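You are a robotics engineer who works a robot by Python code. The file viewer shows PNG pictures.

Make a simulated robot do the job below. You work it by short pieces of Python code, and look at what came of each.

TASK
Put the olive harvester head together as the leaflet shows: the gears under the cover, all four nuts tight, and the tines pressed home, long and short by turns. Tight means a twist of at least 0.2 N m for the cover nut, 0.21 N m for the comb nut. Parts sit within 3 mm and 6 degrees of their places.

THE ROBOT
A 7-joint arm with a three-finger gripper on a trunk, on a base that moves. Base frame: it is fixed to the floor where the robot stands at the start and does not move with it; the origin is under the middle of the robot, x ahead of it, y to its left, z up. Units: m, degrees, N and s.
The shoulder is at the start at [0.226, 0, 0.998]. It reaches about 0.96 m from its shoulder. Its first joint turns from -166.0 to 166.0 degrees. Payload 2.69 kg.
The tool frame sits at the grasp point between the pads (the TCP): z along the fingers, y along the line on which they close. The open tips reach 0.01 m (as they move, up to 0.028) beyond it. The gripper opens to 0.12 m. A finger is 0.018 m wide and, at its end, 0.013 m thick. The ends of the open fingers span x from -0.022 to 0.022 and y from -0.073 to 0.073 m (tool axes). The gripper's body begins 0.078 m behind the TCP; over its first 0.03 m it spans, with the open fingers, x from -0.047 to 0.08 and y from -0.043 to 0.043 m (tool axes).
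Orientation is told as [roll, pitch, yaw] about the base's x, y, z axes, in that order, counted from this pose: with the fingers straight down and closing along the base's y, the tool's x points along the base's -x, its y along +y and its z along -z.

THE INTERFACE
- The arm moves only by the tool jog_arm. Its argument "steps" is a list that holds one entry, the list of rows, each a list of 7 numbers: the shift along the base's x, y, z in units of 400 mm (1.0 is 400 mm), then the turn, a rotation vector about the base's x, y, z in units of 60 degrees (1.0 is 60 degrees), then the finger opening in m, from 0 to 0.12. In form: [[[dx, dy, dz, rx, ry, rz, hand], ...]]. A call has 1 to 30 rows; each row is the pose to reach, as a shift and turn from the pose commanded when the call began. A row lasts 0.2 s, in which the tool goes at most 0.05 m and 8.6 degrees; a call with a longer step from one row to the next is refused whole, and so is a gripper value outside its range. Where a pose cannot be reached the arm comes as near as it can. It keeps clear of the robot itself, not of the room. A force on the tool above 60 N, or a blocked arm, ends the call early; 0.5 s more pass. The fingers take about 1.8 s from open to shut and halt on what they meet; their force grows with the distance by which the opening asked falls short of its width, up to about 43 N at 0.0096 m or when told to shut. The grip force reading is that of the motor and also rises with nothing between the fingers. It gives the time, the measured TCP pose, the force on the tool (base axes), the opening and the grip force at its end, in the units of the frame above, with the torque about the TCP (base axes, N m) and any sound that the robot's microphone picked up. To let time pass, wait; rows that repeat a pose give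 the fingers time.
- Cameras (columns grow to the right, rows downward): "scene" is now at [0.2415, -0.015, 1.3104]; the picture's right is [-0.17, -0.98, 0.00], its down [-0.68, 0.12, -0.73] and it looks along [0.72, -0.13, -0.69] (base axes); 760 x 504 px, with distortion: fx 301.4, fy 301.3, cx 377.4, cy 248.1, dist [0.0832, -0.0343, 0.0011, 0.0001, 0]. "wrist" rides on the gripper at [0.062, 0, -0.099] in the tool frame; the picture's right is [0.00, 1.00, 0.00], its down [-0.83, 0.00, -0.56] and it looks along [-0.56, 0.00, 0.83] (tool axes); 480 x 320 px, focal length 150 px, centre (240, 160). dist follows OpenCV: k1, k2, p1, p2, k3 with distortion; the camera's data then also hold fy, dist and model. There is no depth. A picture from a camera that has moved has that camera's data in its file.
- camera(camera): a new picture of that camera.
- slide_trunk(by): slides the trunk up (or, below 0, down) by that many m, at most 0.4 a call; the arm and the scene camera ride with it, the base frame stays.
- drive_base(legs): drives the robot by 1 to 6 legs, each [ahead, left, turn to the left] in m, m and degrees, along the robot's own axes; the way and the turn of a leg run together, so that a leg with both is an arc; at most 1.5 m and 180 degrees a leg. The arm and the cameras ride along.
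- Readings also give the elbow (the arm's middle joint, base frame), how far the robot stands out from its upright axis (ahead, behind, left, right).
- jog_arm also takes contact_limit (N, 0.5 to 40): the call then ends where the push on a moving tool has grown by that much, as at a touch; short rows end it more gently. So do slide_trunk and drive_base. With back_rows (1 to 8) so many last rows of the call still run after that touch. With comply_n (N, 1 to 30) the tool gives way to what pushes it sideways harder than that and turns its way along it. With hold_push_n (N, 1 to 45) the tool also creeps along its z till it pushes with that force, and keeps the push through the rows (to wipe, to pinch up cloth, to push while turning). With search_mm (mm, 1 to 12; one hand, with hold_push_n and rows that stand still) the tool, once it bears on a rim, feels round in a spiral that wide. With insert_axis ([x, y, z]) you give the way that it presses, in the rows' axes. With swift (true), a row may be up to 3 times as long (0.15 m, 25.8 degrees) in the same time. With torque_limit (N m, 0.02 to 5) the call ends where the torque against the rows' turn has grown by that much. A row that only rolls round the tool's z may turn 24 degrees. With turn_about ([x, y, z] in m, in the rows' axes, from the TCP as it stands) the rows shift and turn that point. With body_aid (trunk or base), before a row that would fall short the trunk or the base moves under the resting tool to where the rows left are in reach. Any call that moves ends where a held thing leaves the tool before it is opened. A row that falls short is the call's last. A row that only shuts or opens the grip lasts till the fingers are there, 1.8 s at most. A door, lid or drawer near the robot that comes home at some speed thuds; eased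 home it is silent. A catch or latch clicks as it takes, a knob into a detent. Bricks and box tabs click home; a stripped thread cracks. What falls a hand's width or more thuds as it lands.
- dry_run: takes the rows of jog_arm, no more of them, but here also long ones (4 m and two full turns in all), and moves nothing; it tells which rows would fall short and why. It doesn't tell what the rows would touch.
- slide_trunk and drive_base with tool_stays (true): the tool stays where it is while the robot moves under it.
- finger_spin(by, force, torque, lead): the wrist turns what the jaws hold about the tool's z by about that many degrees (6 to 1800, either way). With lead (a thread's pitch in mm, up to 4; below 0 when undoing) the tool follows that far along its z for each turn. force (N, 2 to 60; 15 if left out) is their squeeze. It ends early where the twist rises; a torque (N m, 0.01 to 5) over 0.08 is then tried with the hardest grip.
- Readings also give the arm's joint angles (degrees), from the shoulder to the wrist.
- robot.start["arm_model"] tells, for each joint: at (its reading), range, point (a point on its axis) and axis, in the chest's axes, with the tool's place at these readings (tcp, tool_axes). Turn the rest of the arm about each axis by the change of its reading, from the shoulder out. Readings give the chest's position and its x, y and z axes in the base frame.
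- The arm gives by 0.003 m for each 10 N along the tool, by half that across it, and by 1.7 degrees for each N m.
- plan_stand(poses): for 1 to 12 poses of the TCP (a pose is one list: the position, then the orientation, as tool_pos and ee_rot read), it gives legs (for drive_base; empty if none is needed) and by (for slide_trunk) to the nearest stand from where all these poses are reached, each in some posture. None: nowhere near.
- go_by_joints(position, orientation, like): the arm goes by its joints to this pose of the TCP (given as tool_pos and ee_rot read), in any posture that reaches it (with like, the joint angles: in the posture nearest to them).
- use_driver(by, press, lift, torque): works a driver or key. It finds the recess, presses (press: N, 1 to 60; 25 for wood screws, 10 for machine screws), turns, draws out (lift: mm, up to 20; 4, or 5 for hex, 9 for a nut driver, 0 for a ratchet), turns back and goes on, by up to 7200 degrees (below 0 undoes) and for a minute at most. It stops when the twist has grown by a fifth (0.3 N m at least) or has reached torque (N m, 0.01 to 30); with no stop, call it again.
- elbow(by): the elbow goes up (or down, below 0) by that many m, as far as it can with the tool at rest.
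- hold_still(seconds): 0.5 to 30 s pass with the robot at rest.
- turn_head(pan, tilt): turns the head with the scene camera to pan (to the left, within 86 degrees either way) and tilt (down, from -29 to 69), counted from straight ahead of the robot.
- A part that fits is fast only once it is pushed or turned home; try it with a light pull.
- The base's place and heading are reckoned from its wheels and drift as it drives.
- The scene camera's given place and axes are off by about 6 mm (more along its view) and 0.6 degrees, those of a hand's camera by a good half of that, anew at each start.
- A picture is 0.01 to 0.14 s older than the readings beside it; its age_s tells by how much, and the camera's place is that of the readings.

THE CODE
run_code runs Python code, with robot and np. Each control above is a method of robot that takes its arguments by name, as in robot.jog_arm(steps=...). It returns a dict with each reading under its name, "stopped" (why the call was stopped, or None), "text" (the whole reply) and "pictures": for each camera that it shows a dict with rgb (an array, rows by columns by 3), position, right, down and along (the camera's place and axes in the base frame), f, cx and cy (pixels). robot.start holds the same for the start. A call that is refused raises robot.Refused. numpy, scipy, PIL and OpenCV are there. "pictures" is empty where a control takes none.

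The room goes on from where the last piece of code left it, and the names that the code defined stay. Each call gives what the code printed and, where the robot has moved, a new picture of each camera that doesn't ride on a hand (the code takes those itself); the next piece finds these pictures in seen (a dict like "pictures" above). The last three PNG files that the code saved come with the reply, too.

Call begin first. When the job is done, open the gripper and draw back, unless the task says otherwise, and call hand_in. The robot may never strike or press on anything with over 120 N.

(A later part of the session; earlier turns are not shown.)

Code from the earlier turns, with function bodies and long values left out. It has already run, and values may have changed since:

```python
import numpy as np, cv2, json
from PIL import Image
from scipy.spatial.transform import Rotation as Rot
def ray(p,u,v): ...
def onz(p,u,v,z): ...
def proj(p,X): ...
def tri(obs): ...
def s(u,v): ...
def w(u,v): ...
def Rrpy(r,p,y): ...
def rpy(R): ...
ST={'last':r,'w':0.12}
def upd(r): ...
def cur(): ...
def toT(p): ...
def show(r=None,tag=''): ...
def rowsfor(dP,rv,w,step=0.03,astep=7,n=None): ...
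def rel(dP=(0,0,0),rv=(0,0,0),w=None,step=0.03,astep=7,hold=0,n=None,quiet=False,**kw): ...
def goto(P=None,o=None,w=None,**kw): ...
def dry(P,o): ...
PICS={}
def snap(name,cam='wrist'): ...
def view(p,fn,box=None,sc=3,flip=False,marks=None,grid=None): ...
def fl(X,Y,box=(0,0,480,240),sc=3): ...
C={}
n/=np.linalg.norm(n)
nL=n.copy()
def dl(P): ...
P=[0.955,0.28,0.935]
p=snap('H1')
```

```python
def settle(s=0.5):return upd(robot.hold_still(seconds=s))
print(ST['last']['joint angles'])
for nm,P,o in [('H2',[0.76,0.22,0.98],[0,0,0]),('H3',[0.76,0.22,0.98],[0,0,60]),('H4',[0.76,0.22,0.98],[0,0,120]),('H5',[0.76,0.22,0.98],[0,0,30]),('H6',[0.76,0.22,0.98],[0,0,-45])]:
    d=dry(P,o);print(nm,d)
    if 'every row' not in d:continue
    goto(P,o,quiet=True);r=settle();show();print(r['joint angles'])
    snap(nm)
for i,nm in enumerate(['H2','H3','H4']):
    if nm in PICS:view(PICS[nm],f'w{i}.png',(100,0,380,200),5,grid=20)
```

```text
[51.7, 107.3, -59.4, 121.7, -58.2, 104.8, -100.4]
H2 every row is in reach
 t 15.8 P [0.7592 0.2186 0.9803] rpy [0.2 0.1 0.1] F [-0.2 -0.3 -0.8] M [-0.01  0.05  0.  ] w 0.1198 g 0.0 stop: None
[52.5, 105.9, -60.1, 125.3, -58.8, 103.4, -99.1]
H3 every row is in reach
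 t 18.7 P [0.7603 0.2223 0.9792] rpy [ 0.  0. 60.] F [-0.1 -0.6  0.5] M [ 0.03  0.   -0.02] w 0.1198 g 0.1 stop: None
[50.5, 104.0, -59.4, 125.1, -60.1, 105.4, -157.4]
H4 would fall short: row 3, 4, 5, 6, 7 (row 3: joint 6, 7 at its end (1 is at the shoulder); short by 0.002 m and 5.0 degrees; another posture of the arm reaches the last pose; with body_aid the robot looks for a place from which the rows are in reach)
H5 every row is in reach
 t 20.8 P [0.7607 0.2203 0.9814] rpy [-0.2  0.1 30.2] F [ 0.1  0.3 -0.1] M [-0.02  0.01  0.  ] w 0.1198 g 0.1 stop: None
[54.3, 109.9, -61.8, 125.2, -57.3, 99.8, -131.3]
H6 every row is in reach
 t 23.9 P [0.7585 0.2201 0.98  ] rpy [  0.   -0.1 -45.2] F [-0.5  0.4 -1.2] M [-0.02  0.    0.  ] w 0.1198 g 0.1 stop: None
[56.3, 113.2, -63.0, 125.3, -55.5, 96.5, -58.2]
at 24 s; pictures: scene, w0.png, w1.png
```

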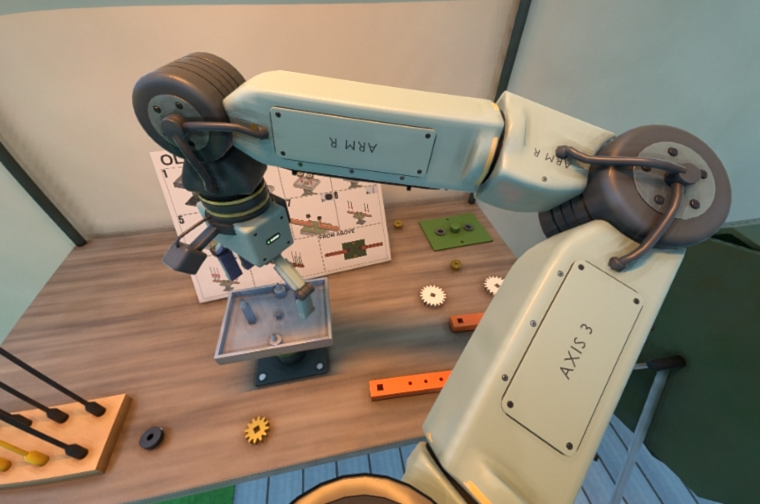

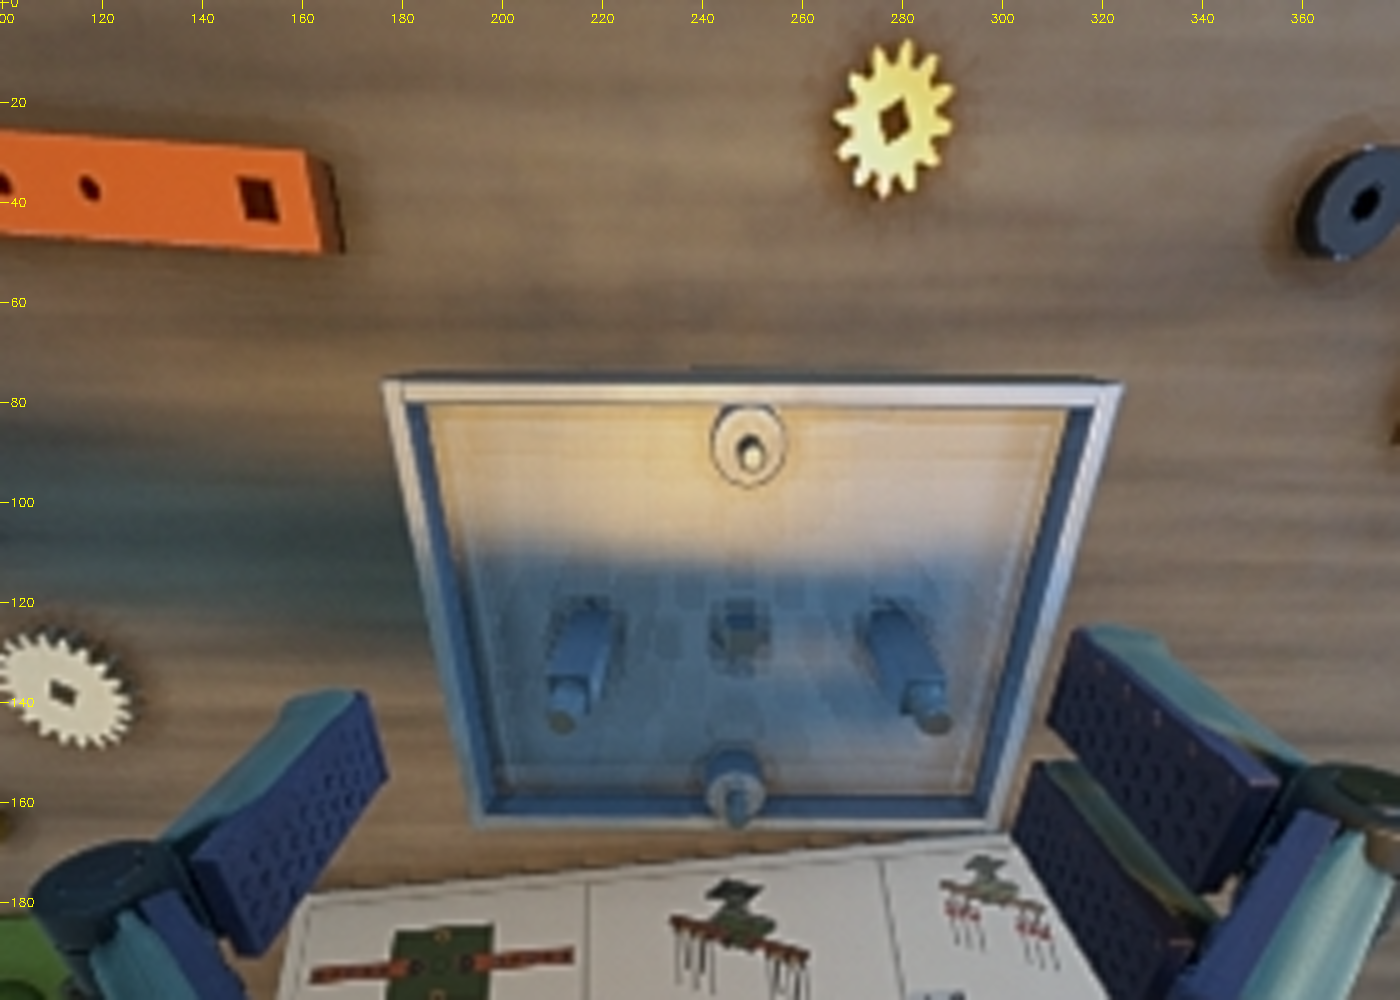

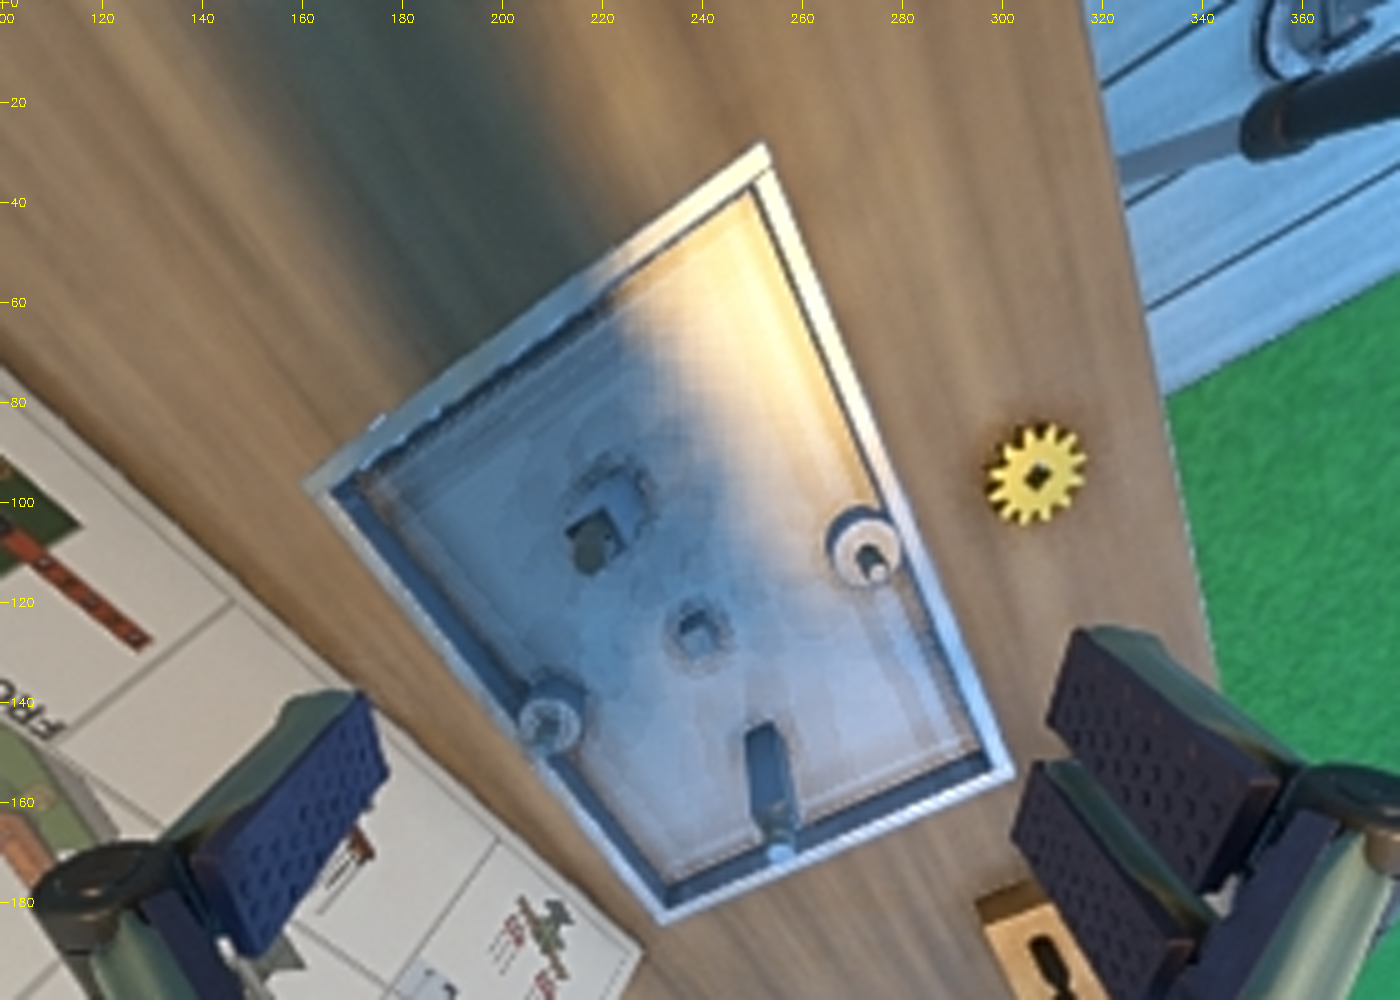

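```python
for nm,P,o in [('H7',[0.76,0.22,0.98],[0,0,-90]),('H8',[0.76,0.22,0.98],[0,0,-135]),('H9',[0.76,0.22,0.98],[0,0,-179])]:
    d=dry(P,o);print(nm,d)
    if 'every row' not in d:continue
    goto(P,o,quiet=True);r=settle();show();print(r['joint angles'])
    snap(nm)
for i,nm in enumerate(['H7','H8','H9']):
    if nm in PICS:view(PICS[nm],f'w{i}.png',(100,0,380,200),5,grid=20)
```

```text
H7 every row is in reach
 t 26.2 P [0.7605 0.2207 0.9799] rpy [ -0.1   0.1 -90.1] F [-0.3 -0.  -0.1] M [ 0.02 -0.   -0.04] w 0.1198 g 0.1 stop: None
[55.9, 112.6, -62.8, 125.0, -55.8, 97.1, -13.1]
H8 every row is in reach
 t 28.6 P [0.761  0.2187 0.9796] rpy [   0.1    0.  -134.8] F [0.4 0.5 0.3] M [-0.    0.01  0.  ] w 0.1198 g 0.0 stop: None
[55.9, 112.3, -62.7, 125.1, -56.0, 97.4, 31.9]
H9 every row is in reach
 t 30.9 P [0.7578 0.2201 0.9801] rpy [   0.1    0.  -179.1] F [ 1.1 -0.3  1.2] M [0.   0.02 0.  ] w 0.1198 g 0.0 stop: None
[56.4, 113.6, -63.0, 125.2, -55.2, 96.3, 75.7]
at 31 s; pictures: scene, w0.png, w1.png, w2.png
```

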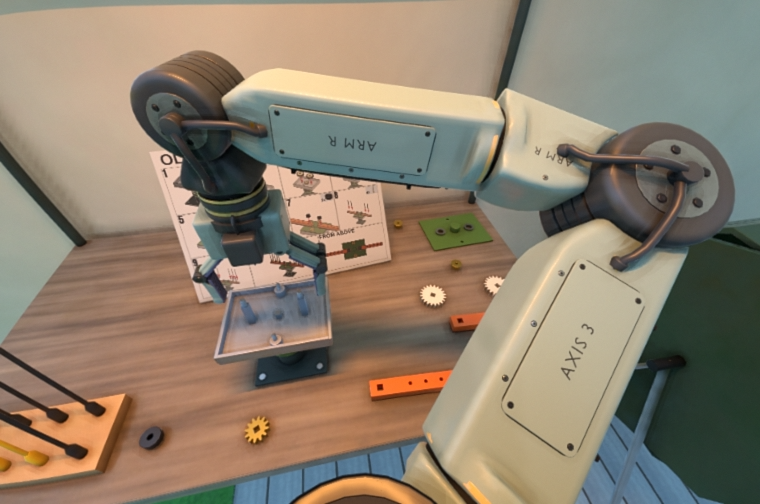

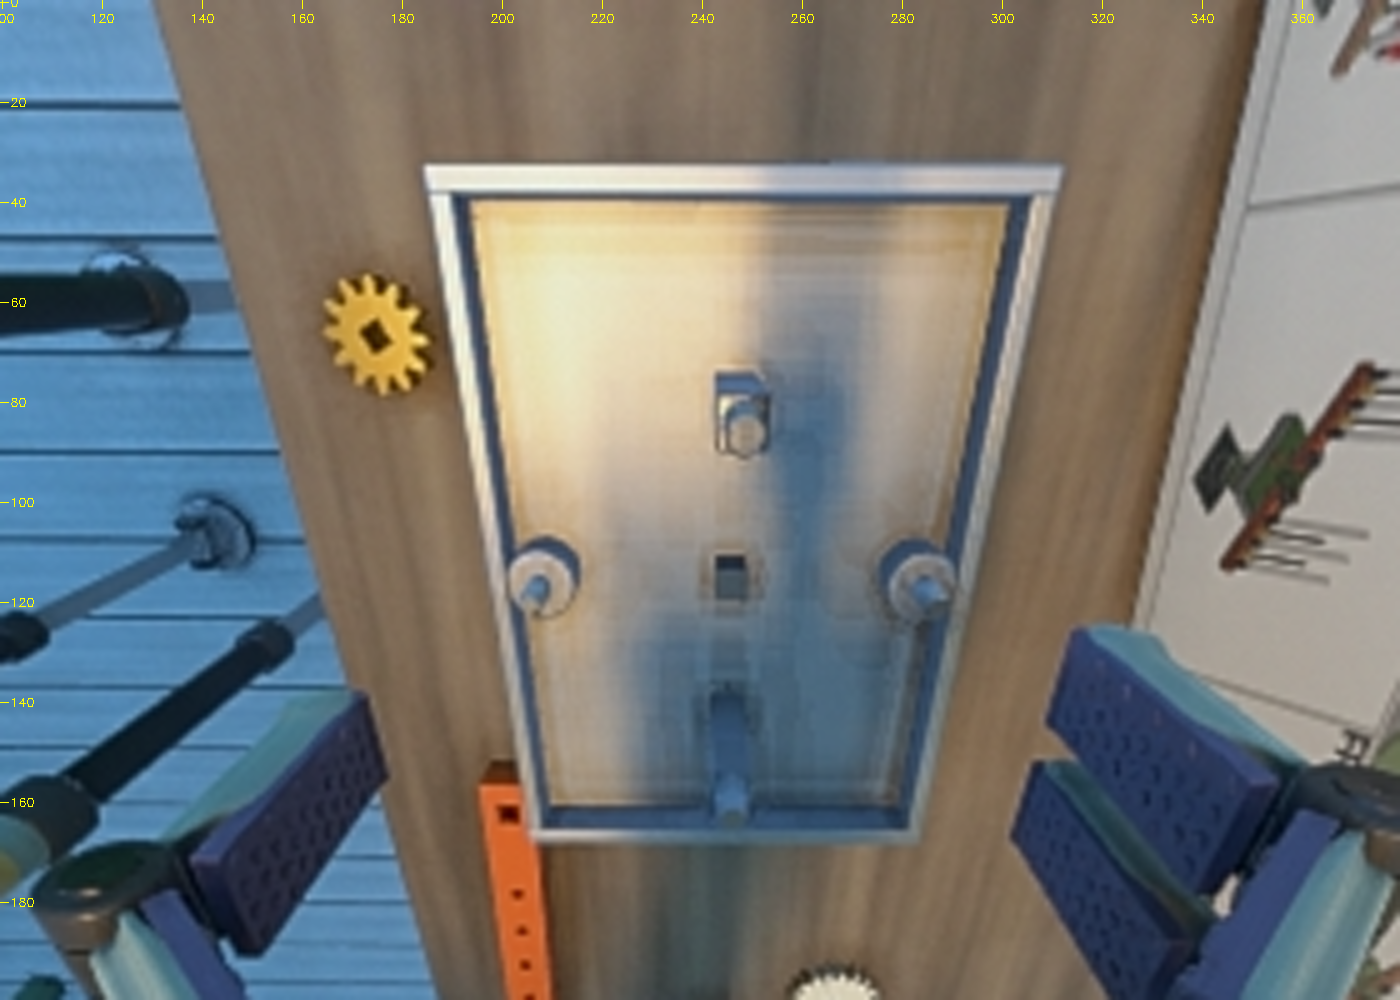

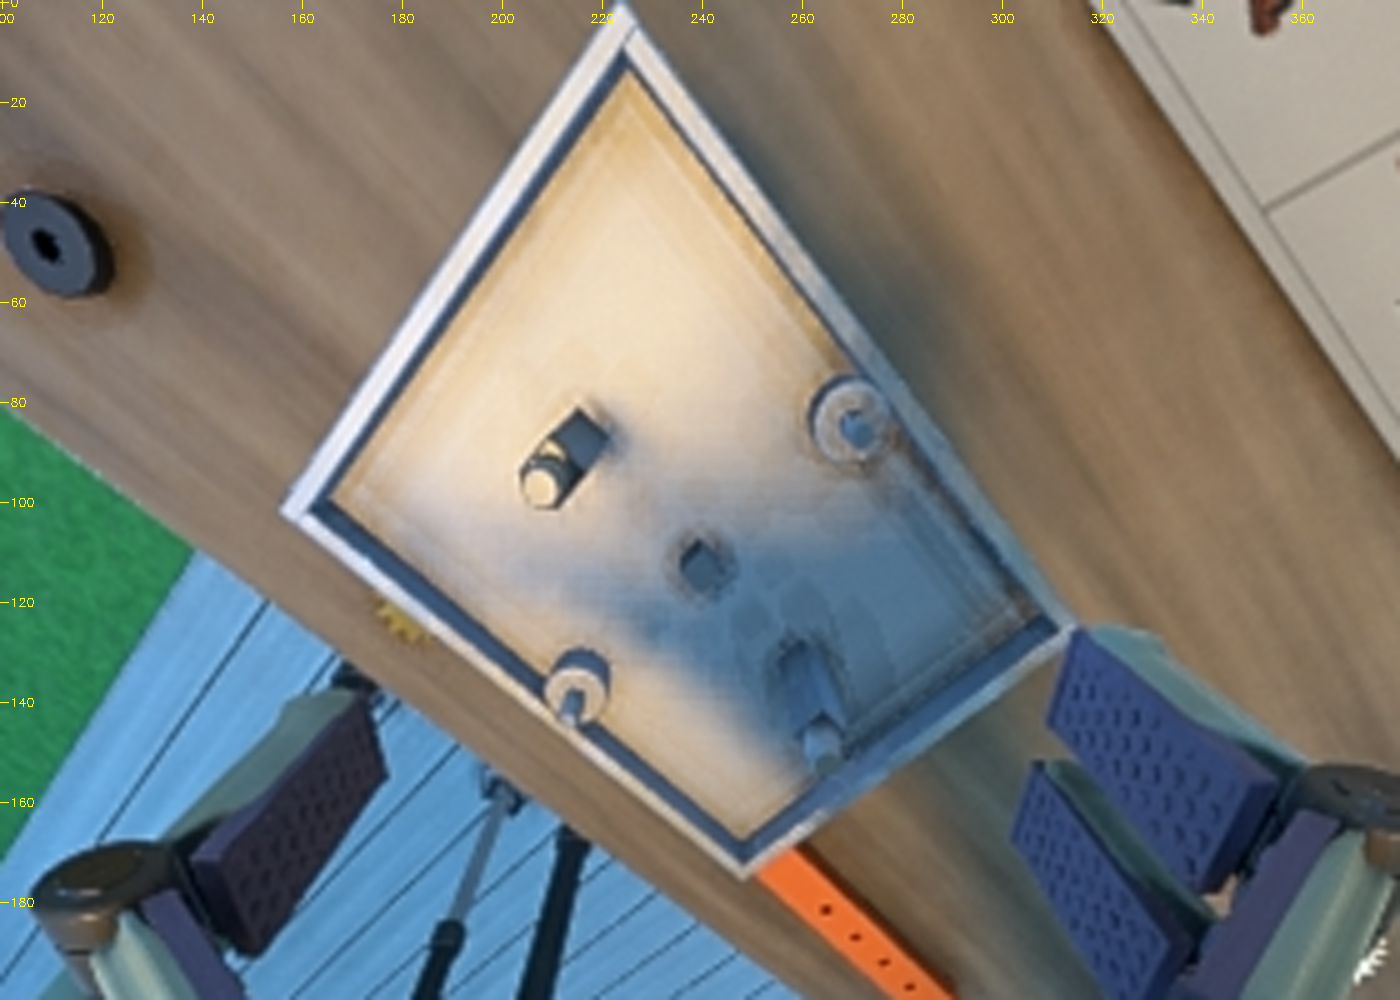

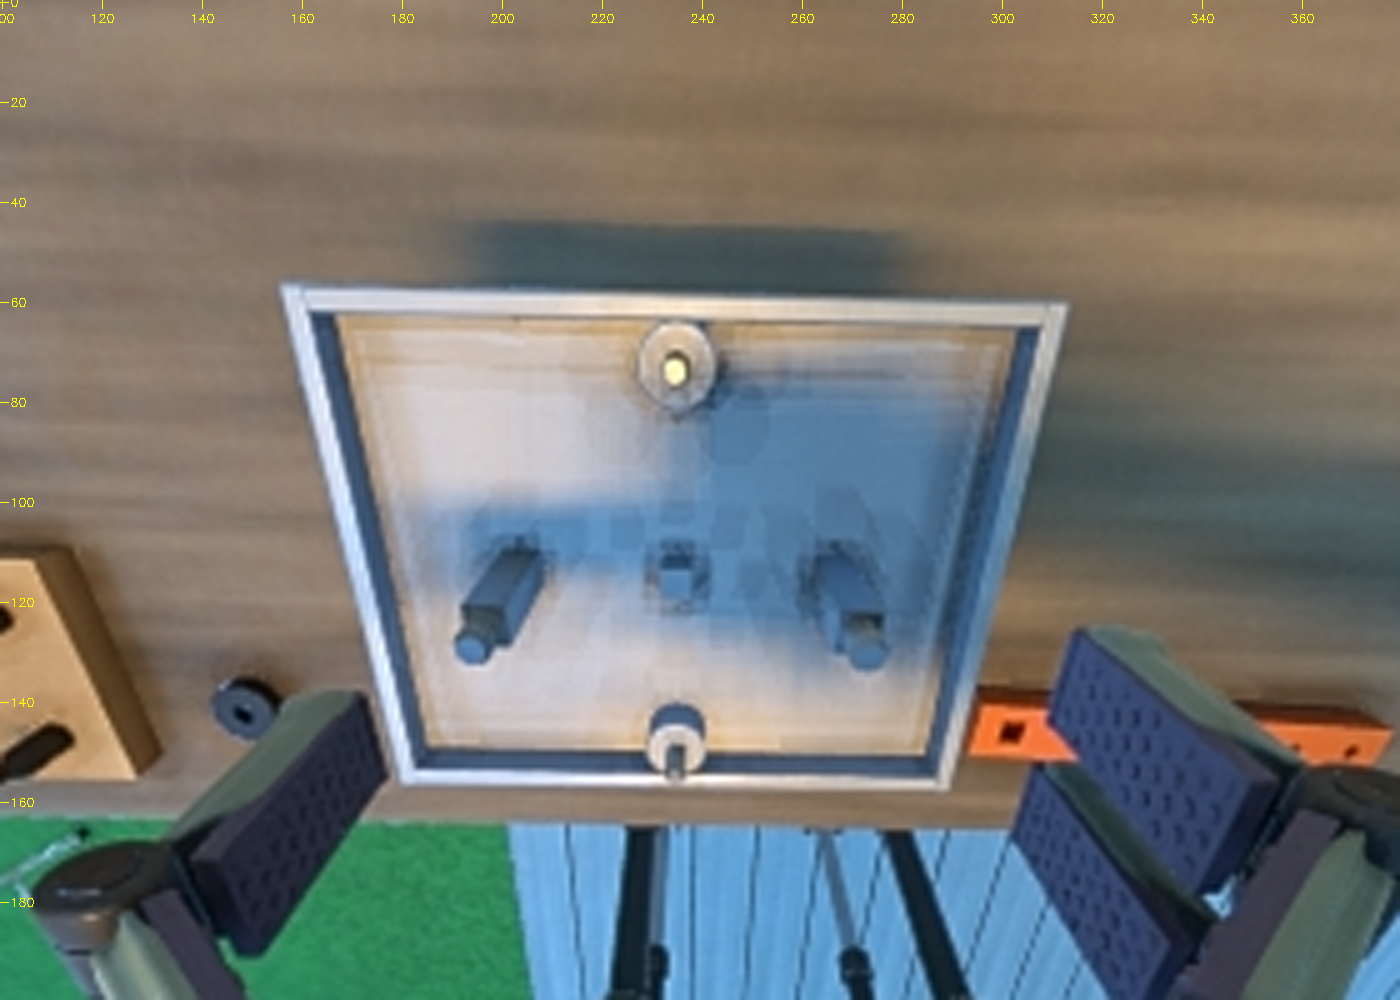

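```python
from scipy.optimize import least_squares
def camR(p):return np.stack([p['right'],p['down'],p['along']],1)
for nm in ['H1','H2','H3','H5','H6','H7','H8','H9','L1','L4']:
    p=PICS[nm];P,R=p['tool']
    print(nm,R.T@(p['position']-P),(R.T@camR(p)).T.ravel(),p['f'])
def up(X,Y,box=(100,0),sc=5):return (box[0]+X/sc-.5,box[1]+Y/sc-.5)
OBS={
'H2':dict(FR=(382,380),FL=(1125,384),BL=(1000,829),BR=(471,826),sF=(752,456),sB=(738,818),tR=(561,720),tL=(934,721),pin=(895,121),bn=(1365,203),csq=(258,199),g1=(62,692)),
'H3':dict(FR=(764,141),FL=(1015,774),BL=(662,925),BR=(303,485),sF=(877,571),tR=(589,557),tL=(781,853),pin=(1037,476)),
'H7':dict(FL=(424,164),BL=(1064,165),BR=(917,842),FR=(531,841),sF=(531,601),sB=(935,600),tL=(745,437),tR=(732,815),pin=(375,335),csq=(509,813)),
'H8':dict(FL=(280,513),FR=(743,879),sF=(569,719),sB=(858,432),tL=(541,489),tR=(824,760),bn=(46,244)),
'H9':dict(BL=(280,285),BR=(1069,305),FR=(949,789),FL=(401,784),sB=(675,371),sF=(675,772),tL=(473,648),tR=(869,654),bn=(243,713),csq=(1012,732)),
'H1':{k:(1400-v[0],1000-v[1]) for k,v in dict(FL=(300,689),FR=(1006,686),BR=(917,236),BL=(411,237),sF=(653,619),tL=(476,365),tR=(832,362),pin=(515,922),bn=(58,846),csq=(1128,838),g1=(1318,343)).items()}}
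OBS={n:{k:up(*v) for k,v in o.items()} for n,o in OBS.items()}
def corr(p,c):
    q=dict(p);R=camR(p);R2=R@Rot.from_rotvec(c[3:6]).as_matrix()
    q['position']=p['position']+R@c[:3];q['right'],q['down'],q['along']=R2.T;q['f']=p['f']*(1+c[6]);return q
def bundle(OBS,pose_sig=(0.0002,0.0007),verbose=True):
    names=sorted({k for o in OBS.values() for k in o if sum(k in oo for oo in OBS.values())>1});vs=list(OBS)
    X0=np.array([tri([(PICS[v],*OBS[v][k]) for v in vs if k in OBS[v]])[0] for k in names])
    def res(x):
        c=x[:7];X=x[7:7+3*len(names)].reshape(-1,3);d=x[7+3*len(names):].reshape(-1,6);out=[]
        for i,v in enumerate(vs):
            q=corr(corr(PICS[v],c),np.r_[d[i],0])
            ks=[k for k in OBS[v] if k in names]
            out+=list(((proj(q,X[[names.index(k) for k in ks]])-np.array([OBS[v][k] for k in ks]))/0.3).ravel())
        return np.r_[out,c[:3]/0.003,c[3:6]/0.008,c[6]/0.005,(d[:,:3]/pose_sig[0]).ravel(),(d[:,3:]/pose_sig[1]).ravel()]
    s=least_squares(res,np.r_[np.zeros(7),X0.ravel(),np.zeros(6*len(vs))],x_scale=0.001,loss='soft_l1')
    cov=np.linalg.inv(s.jac.T@s.jac);sd=np.sqrt(np.diag(cov))
    X=dict(zip(names,s.x[7:7+3*len(names)].reshape(-1,3)))
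    if verbose:
        print('c',s.x[:7],'sd',sd[:7],'rms',np.sqrt(np.mean(s.fun[:-7-6*len(vs)]**2))*.3)
        for i,k in enumerate(names):print(k,X[k],sd[7+3*i:10+3*i]*1000)
        print(s.x[7+3*len(names):].reshape(-1,6)*1000)
    return s.x[:7],X
CAL,XH=bundle(OBS)
```

```text
H1 [ 0.0609 -0.0004 -0.0996] [ 0.0053  1.     -0.0008 -0.8333  0.004  -0.5527 -0.5528  0.0035  0.8334] 149.7
H2 [ 0.0618  0.0007 -0.1   ] [ 0.0052  1.      0.0022 -0.8318  0.0054 -0.555  -0.555   0.001   0.8319] 149.7
H3 [ 0.0615 -0.0004 -0.0996] [ 0.0068  1.      0.0008 -0.8298  0.0061 -0.5581 -0.558   0.0032  0.8298] 149.7
H5 [ 0.0626 -0.0003 -0.0999] [ 0.0034  1.     -0.0017 -0.8304  0.002  -0.5574 -0.5573  0.0034  0.8303] 149.7
H6 [ 0.0609  0.0004 -0.0994] [ 0.007   1.     -0.0009 -0.8326  0.0054 -0.5538 -0.5538  0.0046  0.8327] 149.7
H7 [ 0.0618 -0.0002 -0.0997] [ 0.0066  1.     -0.     -0.8306  0.0054 -0.5567 -0.5566  0.0038  0.8307] 149.7
H8 [ 0.0617 -0.0003 -0.1014] [ 0.0018  1.      0.0003 -0.8308  0.0017 -0.5567 -0.5566  0.0007  0.8308] 149.7
H9 [ 0.0645  0.0007 -0.1008] [ 0.0047  1.      0.0001 -0.8309  0.0039 -0.5563 -0.5563  0.0025  0.831 ] 149.7
L1 [ 0.0617  0.0001 -0.0993] [ 0.0059  1.     -0.0028 -0.8314  0.0034 -0.5556 -0.5555  0.0056  0.8316] 149.7
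L4 [ 0.0611  0.0001 -0.099 ] [ 0.0041  1.      0.0015 -0.8316  0.0043 -0.5554 -0.5554  0.0011  0.8315] 149.7
c [-0.0013 -0.0083 -0.0027 -0.0099 -0.0018  0.0022  0.0023] sd [0.0006 0.0035 0.0046 0.0031 0.0046 0.0067 0.0042] rms 0.24415560108053186
BL [0.829  0.311  0.8873] [1.5736 1.9409 7.2507]
BR [0.8281 0.1461 0.8875] [1.5009 1.6622 7.2569]
FL [0.7056 0.3105 0.8886] [1.3769 1.89   7.2266]
FR [0.7055 0.1464 0.8878] [1.3046 1.565  7.227 ]
bn [0.6642 0.4322 0.7681] [2.7584 4.7745 9.2165]
csq [0.6655 0.0787 0.7776] [2.4197 3.2869 9.1606]
g1 [ 0.8408 -0.0728  0.7671] [ 8.1363 16.0448 18.6563]
pin [0.6447 0.2773 0.7664] [2.6228 1.6199 9.2854]
sB [0.8157 0.2283 0.8997] [1.1176 0.5569 7.0605]
sF [0.7184 0.2284 0.901 ] [0.9103 0.4521 7.0424]
tL [0.7672 0.2692 0.9313] [0.4739 1.0043 6.709 ]
tR [0.7671 0.1868 0.931 ] [0.3956 0.6948 6.6815]
[[-0.0978  0.0627  0.0871 -0.2063 -0.0316 -0.1553]
 [-0.0763 -0.11   -0.205   0.2396 -0.1235  0.1476]
 [ 0.3086  0.1466  0.0773 -0.5261  1.0615 -0.0953]
 [ 0.0642 -0.4409 -0.0793  0.6381  0.034   0.0432]
 [-0.7472  0.486   0.8659 -0.6373 -0.6753 -0.0851]
 [ 0.1465 -0.1108 -0.1936  0.3957  0.0078  0.1639]]
at 31 s; pictures: none, as the robot has not moved
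```

```python
goto([0.765,0.228,0.98],[0,0,-90],quiet=True)
rec=[]
for i,d in enumerate([(0.01,0,0),(-0.01,0,0),(0,0.01,0),(0,-0.01,0),(0,0,0.01),(0,0,0.01),(0,0,0.03),(0.04,0.04,0.03)]):
    rel(d,quiet=True);rel(-np.array(d),quiet=True);r=settle()
    p=snap(f'R{i}');rec.append(p)
    g=lambda q:cv2.cvtColor(q['rgb'],cv2.COLOR_RGB2GRAY)[20:125,175:325].astype(np.float32)
    M=np.eye(2,3,dtype=np.float32)
    cc,M=cv2.findTransformECC(g(rec[0]),g(p),M,cv2.MOTION_TRANSLATION,(3,100,1e-6),None,1)
    print(p['tool'][0],np.round(rpy(p['tool'][1]),2),p['position'],p['along'],M[:,2],r['joint angles'])
```

```text
[0.7661 0.2274 0.9778] [ -0.3  -0.1 -90. ] [0.7651 0.2907 1.0803] [-0.0002 -0.5579 -0.83  ] [0. 0.] [50.7, 106.7, -61.3, 123.9, -59.4, 102.9, -8.9]
[0.7664 0.2259 0.979 ] [ -0.3  -0.1 -90. ] [0.7669 0.2872 1.0791] [-0.0014 -0.5559 -0.8312] [-0.7793 -1.7397] [50.9, 106.6, -61.3, 123.9, -59.5, 103.0, -9.1]
[0.7661 0.2276 0.9791] [ -0.3  -0.1 -90. ] [0.7664 0.2898 1.0789] [ 0.     -0.5562 -0.8311] [-0.4695 -0.5334] [50.8, 106.6, -61.4, 123.9, -59.4, 102.9, -9.0]
[0.7663 0.2276 0.9802] [ -0.3  -0.1 -90. ] [0.7673 0.2898 1.0803] [-0.0009 -0.5567 -0.8307] [-0.4848 -0.9415] [50.8, 106.7, -61.2, 123.8, -59.3, 103.0, -9.0]
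[0.7664 0.2275 0.9809] [ -0.3  -0.1 -90. ] [0.7658 0.2908 1.0819] [-0.0018 -0.5568 -0.8307] [-0.3849  0.1217] [50.7, 106.8, -61.2, 123.7, -59.3, 103.0, -9.0]
[0.7675 0.2274 0.9813] [ -0.3  -0.1 -90. ] [0.7659 0.2908 1.082 ] [-0.0018 -0.5568 -0.8307] [-0.5045 -0.0646] [50.7, 106.8, -61.2, 123.6, -59.2, 103.0, -9.0]
[0.7669 0.2256 0.9801] [ -0.3  -0.1 -90. ] [0.7681 0.2902 1.0804] [-0.0008 -0.5568 -0.8306] [-1.4112 -2.0781] [50.9, 106.6, -61.3, 123.7, -59.5, 103.0, -9.3]
[0.7657 0.2259 0.9792] [ -0.2  -0.1 -90. ] [0.7667 0.2897 1.0811] [-0.0004 -0.5571 -0.8305] [-0.6347 -0.9971] [50.9, 106.7, -61.4, 123.8, -59.4, 102.8, -9.1]
at 49 s; pictures: scene
```

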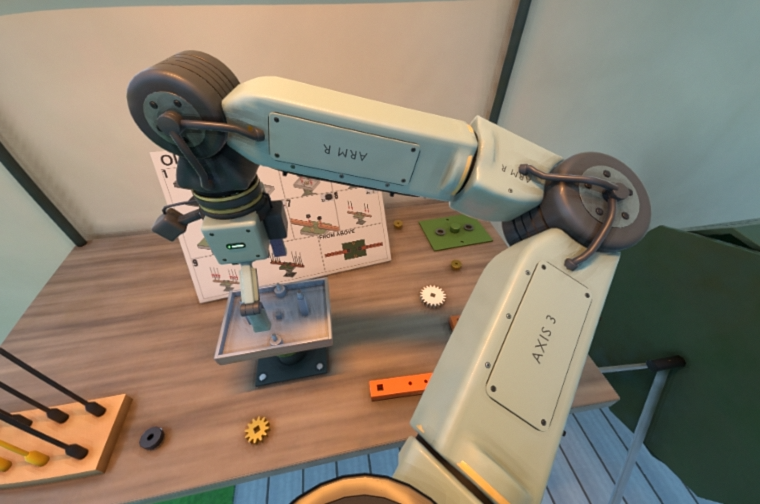

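```python
def tilt(yaw,ax,deg):return Rot.from_rotvec(np.radians(deg)*np.array(ax)).as_matrix()@Rrpy(0,0,yaw)
for nm,P,R in [('T1',[0.767,0.228,0.985],tilt(-90,[1,0,0],-30)),('T2',[0.767,0.228,0.985],tilt(-90,[1,0,0],25)),('T3',[0.767,0.228,1.0],tilt(-90,[0,1,0],-25)),('T4',[0.767,0.228,0.985],tilt(0,[0,1,0],-25)),('T5',[0.767,0.228,1.06],tilt(0,[0,1,0],0))]:
    d=dry(P,rpy(R));print(nm,d)
    if 'every row' not in d:continue
    goto(P,R,quiet=True);r=settle();show()
    snap(nm)
ims=[view(PICS[n],None,(120,0,360,200),2) for n in ['T1','T2','T3','T4','T5','H5'] if n in PICS]
while len(ims)<6:ims.append(ims[0]*0)
Image.fromarray(np.vstack([np.hstack(ims[:3]),np.hstack(ims[3:])])).save('w.png')
```

```text
T1 every row is in reach
 t 51.5 P [0.7668 0.2294 0.985 ] rpy [ -0.1 -29.9 -90.2] F [ 0.  -1.1  0.8] M [ 0.01 -0.01 -0.02] w 0.1198 g 0.1 stop: None
T2 every row is in reach
 t 54.1 P [0.7665 0.2282 0.9856] rpy [  0.5  24.9 -89.8] F [-0.2  0.1 -0.1] M [ 0.   -0.01 -0.01] w 0.1198 g 0.1 stop: None
T3 every row is in reach
 t 56.1 P [0.7686 0.2272 1.0006] rpy [ 25.    0.3 -89.9] F [ 0.8 -0.2  0. ] M [-0.03  0.01  0.01] w 0.1198 g 0.1 stop: None
T4 every row is in reach
 t 59.7 P [0.767  0.2294 0.984 ] rpy [ -0.  -25.   -0.2] F [ 0.3 -0.1 -0.5] M [-0.01 -0.01  0.01] w 0.1198 g 0.1 stop: None
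T5 every row is in reach
 t 61.4 P [0.767  0.2281 1.0595] rpy [ 0.  -0.1  0.2] F [0.1 0.3 0.4] M [-0.02  0.   -0.01] w 0.1198 g 0.1 stop: None
at 61 s; pictures: scene, w.png
```

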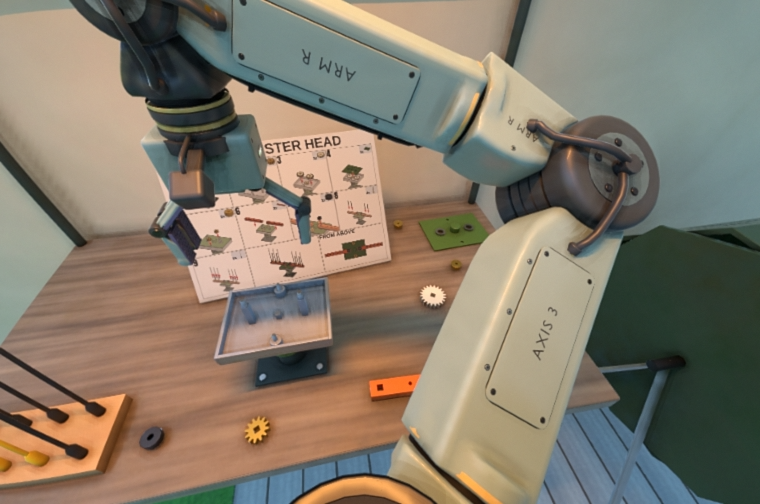

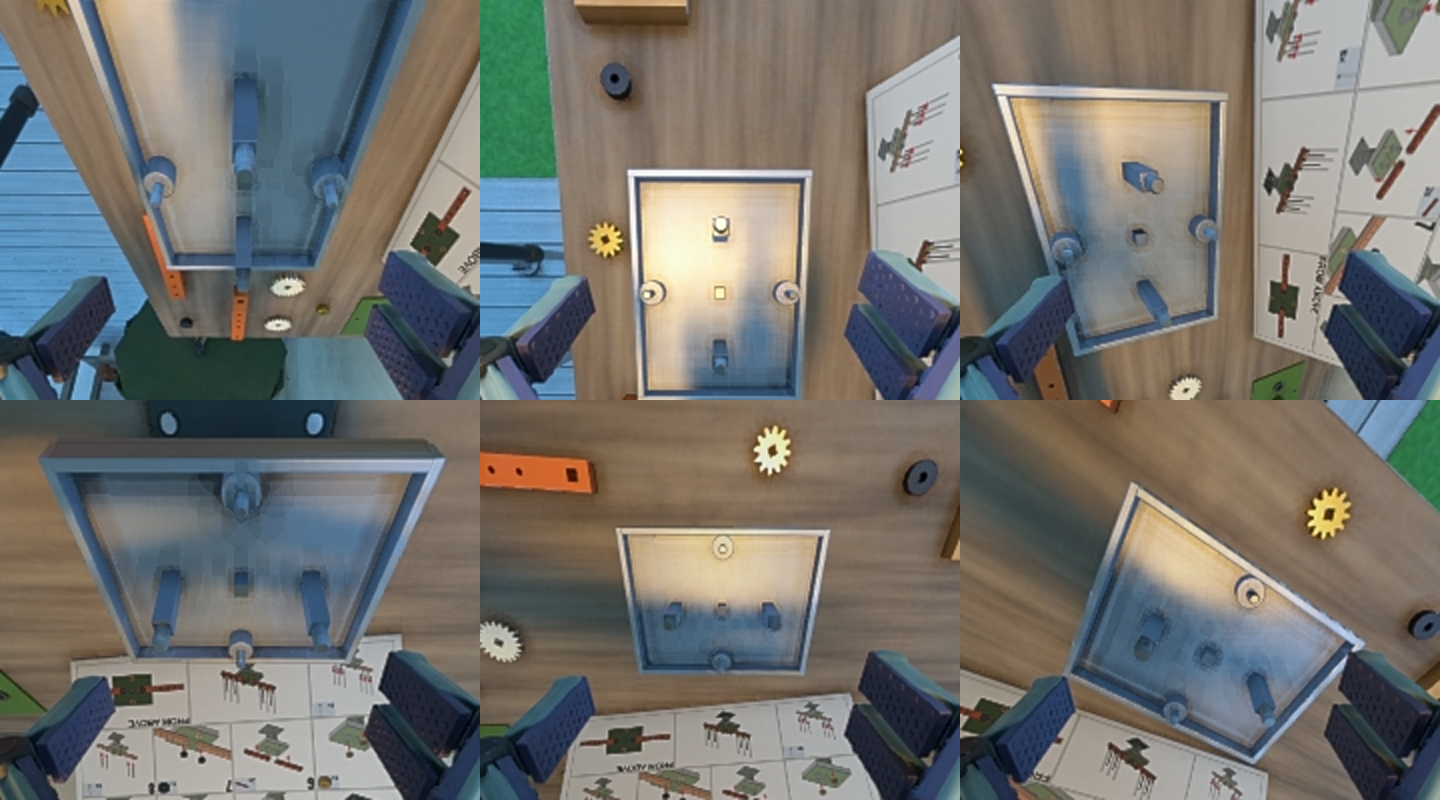

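```python
for i,nm in enumerate(['T2','T3','T4']):view(PICS[nm],f'w{i}.png',(100,0,380,210),5,grid=20)
```

```text
at 61 s; pictures: w0.png, w1.png, w2.png
```

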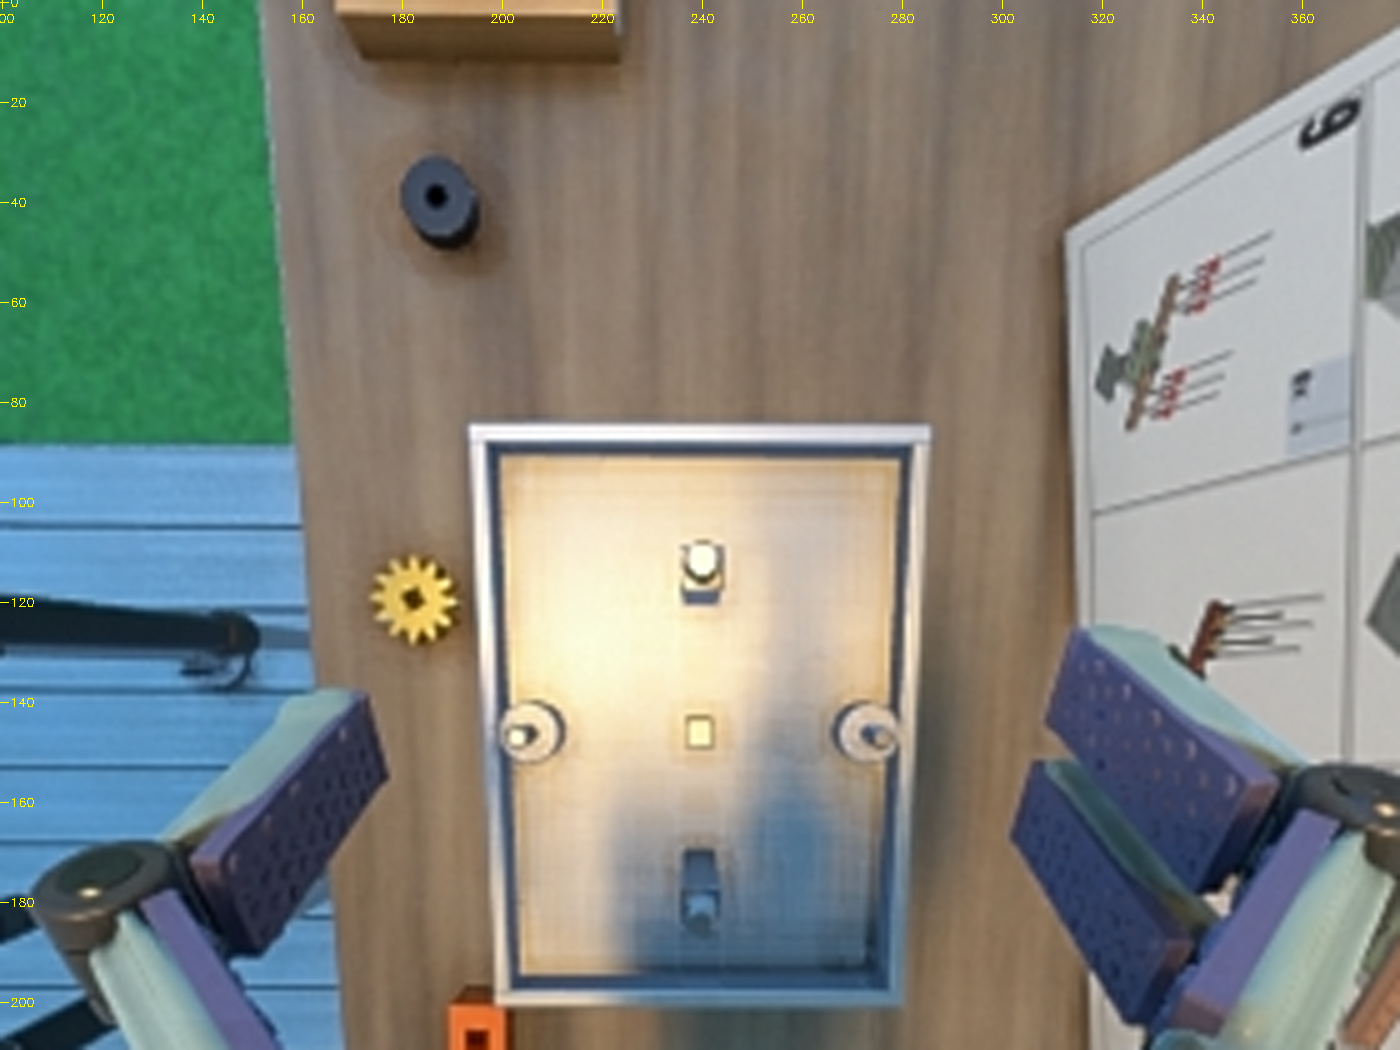

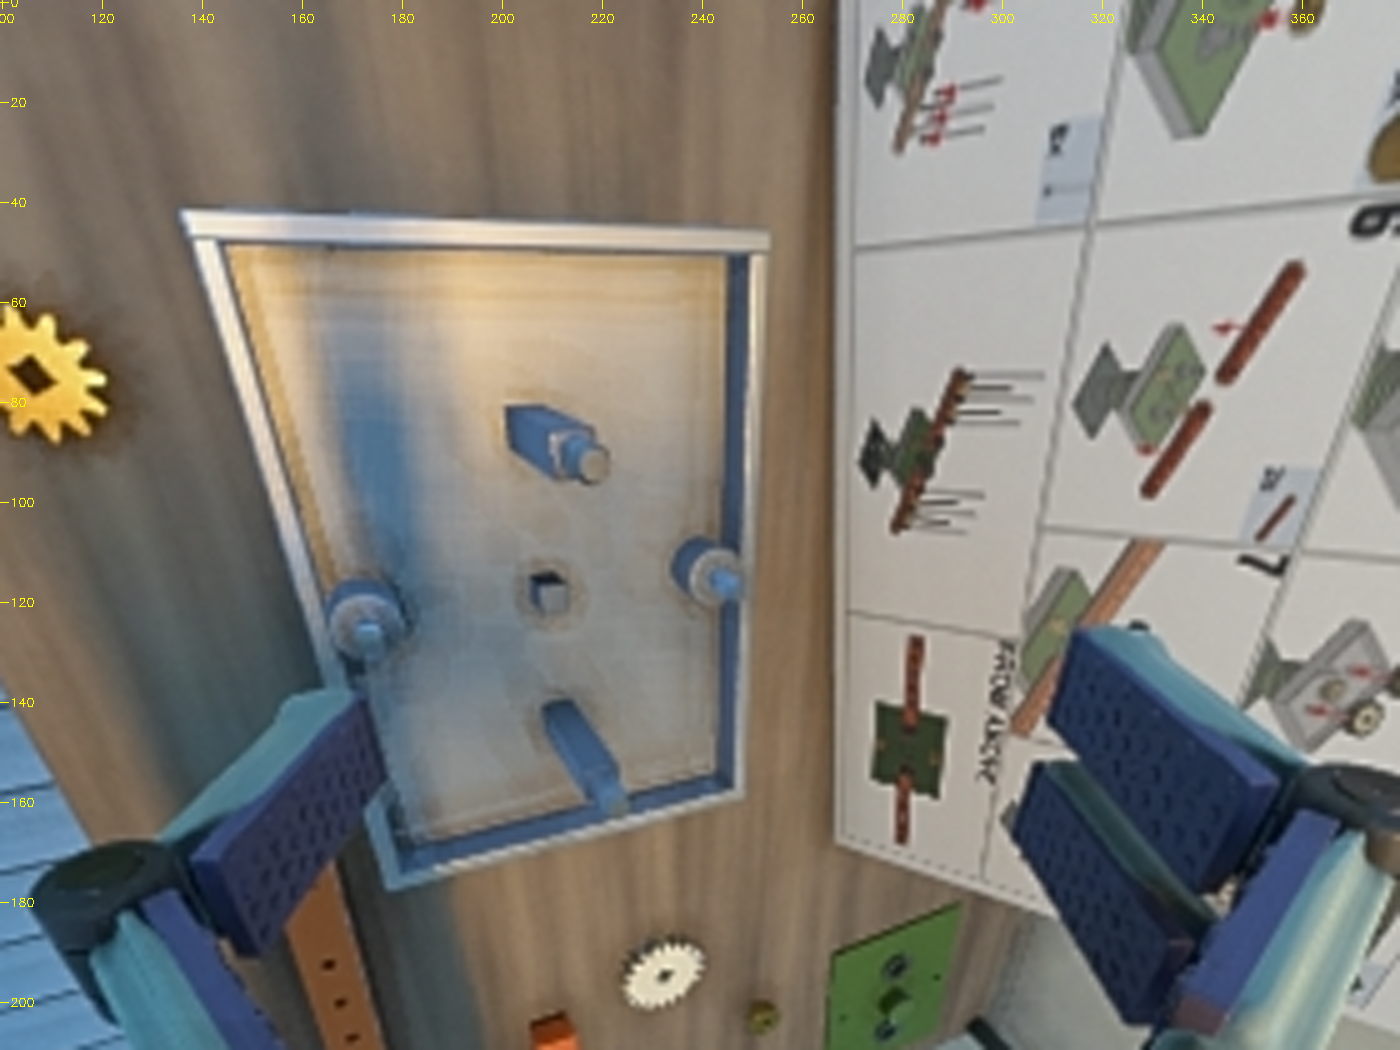

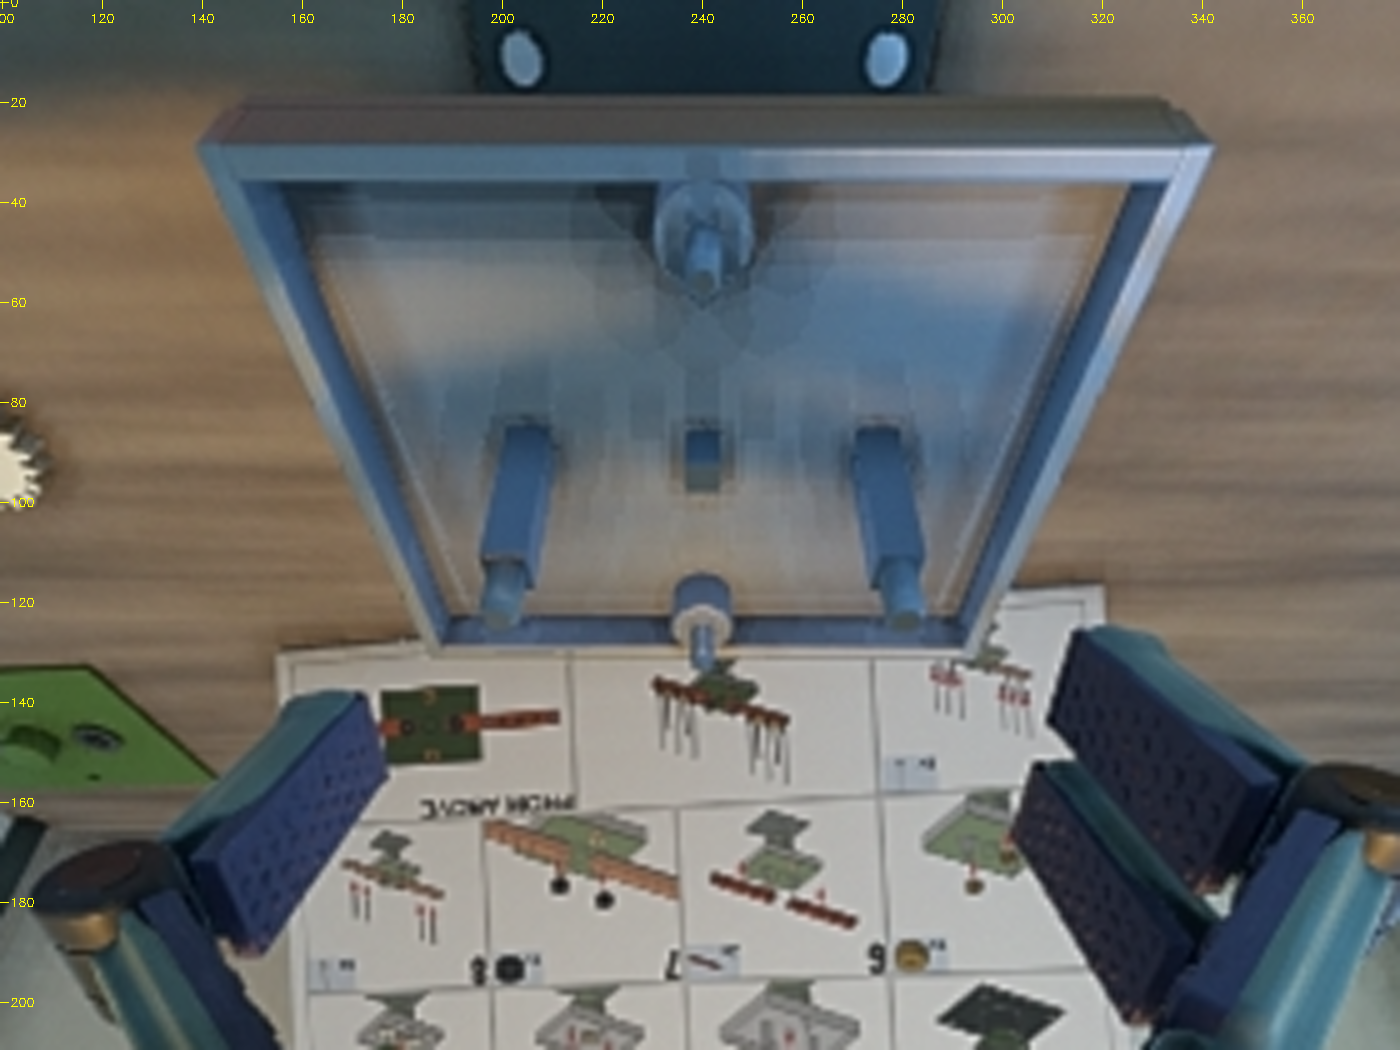

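```python
NEW={'T2':dict(FL=(469,424),BL=(932,426),BR=(903,1006),FR=(497,1005),sF=(517,735),sB=(883,736),tL=(702,559),tR=(700,920),pin=(414,599),bn=(436,195),csq=(477,1040),tC=(700,732)),
'T3':dict(FL=(179,209),BL=(770,232),BR=(745,796),FR=(386,892),sF=(369,636),sB=(731,585),tL=(592,464),tR=(616,804),pin=(33,376),g1=(665,976),tC=(554,599)),
'T4':dict(FR=(196,144),FL=(1216,144),BL=(973,657),BR=(430,657),sF=(704,281),tR=(497,619),tL=(905,620),tC=(703,477))}
for n,o in NEW.items():OBS[n]={k:up(*v) for k,v in o.items()}
OBS['H7']['tC']=up(731,585);OBS['H9']['tC']=up(677,582);OBS['H3']['tC']=up(695,640)
a=np.arctan2(0.556,0.831)
MR0=np.array([[0,1,0],[-np.cos(a),0,-np.sin(a)],[-np.sin(a),0,np.cos(a)]]).T;MT0=np.array([0.062,0,-0.099])
def camfrom(p,c,d=np.zeros(6),tool=None):
    P,R=tool or p['tool'];P=P+d[:3];R=Rot.from_rotvec(d[3:]).as_matrix()@R
    q=dict(p);q['position']=P+R@(MT0+c[:3]);q['right'],q['down'],q['along']=(R@MR0@Rot.from_rotvec(c[3:6]).as_matrix()).T
    q['f']=150*(1+c[6]);q['cx']=239.5;q['cy']=159.5;q['tool']=(P,R);return q
def bundle(OBS,pose_sig=(0.0004,0.0012)):
    names=sorted({k for o in OBS.values() for k in o if sum(k in oo for oo in OBS.values())>1});vs=list(OBS)
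    X0=np.array([tri([(PICS[v],*OBS[v][k]) for v in vs if k in OBS[v]])[0] for k in names])
    def res(x):
        c=x[:7];X=x[7:7+3*len(names)].reshape(-1,3);d=x[7+3*len(names):].reshape(-1,6);out=[]
        for i,v in enumerate(vs):
            q=camfrom(PICS[v],c,d[i])
            ks=[k for k in OBS[v] if k in names]
            out+=list(((proj(q,X[[names.index(k) for k in ks]])-np.array([OBS[v][k] for k in ks]))/0.25).ravel())
        return np.r_[out,c[:3]/0.003,c[3:6]/0.008,c[6]/0.005,(d[:,:3]/pose_sig[0]).ravel(),(d[:,3:]/pose_sig[1]).ravel()]
    s=least_squares(res,np.r_[np.zeros(7),X0.ravel(),np.zeros(6*len(vs))],x_scale=0.001,loss='soft_l1')
    cov=np.linalg.inv(s.jac.T@s.jac);sd=np.sqrt(np.diag(cov))
    X=dict(zip(names,s.x[7:7+3*len(names)].reshape(-1,3)))
    print('c',s.x[:7],'sd',sd[:7],'rms',np.sqrt(np.mean(s.fun[:-7-6*len(vs)]**2))*.25)
    for i,k in enumerate(names):print(k,X[k],sd[7+3*i:10+3*i]*1000)
    D=s.x[7+3*len(names):].reshape(-1,6);print(D*1000)
    return s.x[:7],X,dict(zip(vs,D))
CAL,XH,DP=bundle(OBS)
```

```text
c [ 0.0069 -0.0017 -0.0128 -0.0092  0.0003 -0.0048  0.0015] sd [0.0016 0.0003 0.0023 0.0018 0.0023 0.0035 0.0032] rms 0.2627638273653041
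BL [0.8261 0.3079 0.9083] [1.5899 1.9521 2.3522]
BR [0.8258 0.1483 0.9082] [1.5095 1.7148 2.3428]
FL [0.7063 0.3077 0.9082] [1.2456 1.9661 2.2678]
FR [0.7067 0.1479 0.9072] [1.2988 1.6593 2.3129]
bn [0.6666 0.4241 0.794 ] [2.2124 4.7002 4.9293]
csq [0.6684 0.0828 0.8019] [2.2554 3.1804 4.8338]
g1 [ 0.8421 -0.0695  0.7854] [3.0389 8.8479 7.957 ]
pin [0.648  0.2748 0.7921] [2.525  1.3984 4.9244]
sB [0.8136 0.2283 0.9195] [1.2389 0.3362 2.1235]
sF [0.7192 0.228  0.9208] [0.9637 0.3287 2.0347]
tC [0.7665 0.2277 0.9066] [0.3392 0.3094 2.3201]
tL [0.7664 0.2678 0.9501] [0.3729 1.053  1.45  ]
tR [0.7666 0.1877 0.9497] [0.337  0.7866 1.4795]
[[-0.3504  0.2133  0.1304 -0.5938  0.1527  0.3608]
 [ 0.1091  0.0076  0.5638  0.3448 -0.0508 -0.1596]
 [ 0.1772 -0.7927 -0.1666 -1.5148 -0.2487  1.1198]
 [-0.5431  0.1304  0.841   0.1429  0.2393 -0.5476]
 [ 0.6149  0.1202 -0.0844  0.1448 -0.1655 -0.1476]
 [-0.8757  0.1247 -0.2513  0.3541  1.2215 -0.2035]
 [ 0.9393 -0.0312 -0.3121  0.183  -0.5186 -0.5953]
 [-0.3669 -0.0574  0.0131  0.518   0.4689  0.1947]
 [ 0.3187 -0.1133 -0.1367 -0.11   -0.8602  0.234 ]]
at 61 s; pictures: none, as the robot has not moved
```

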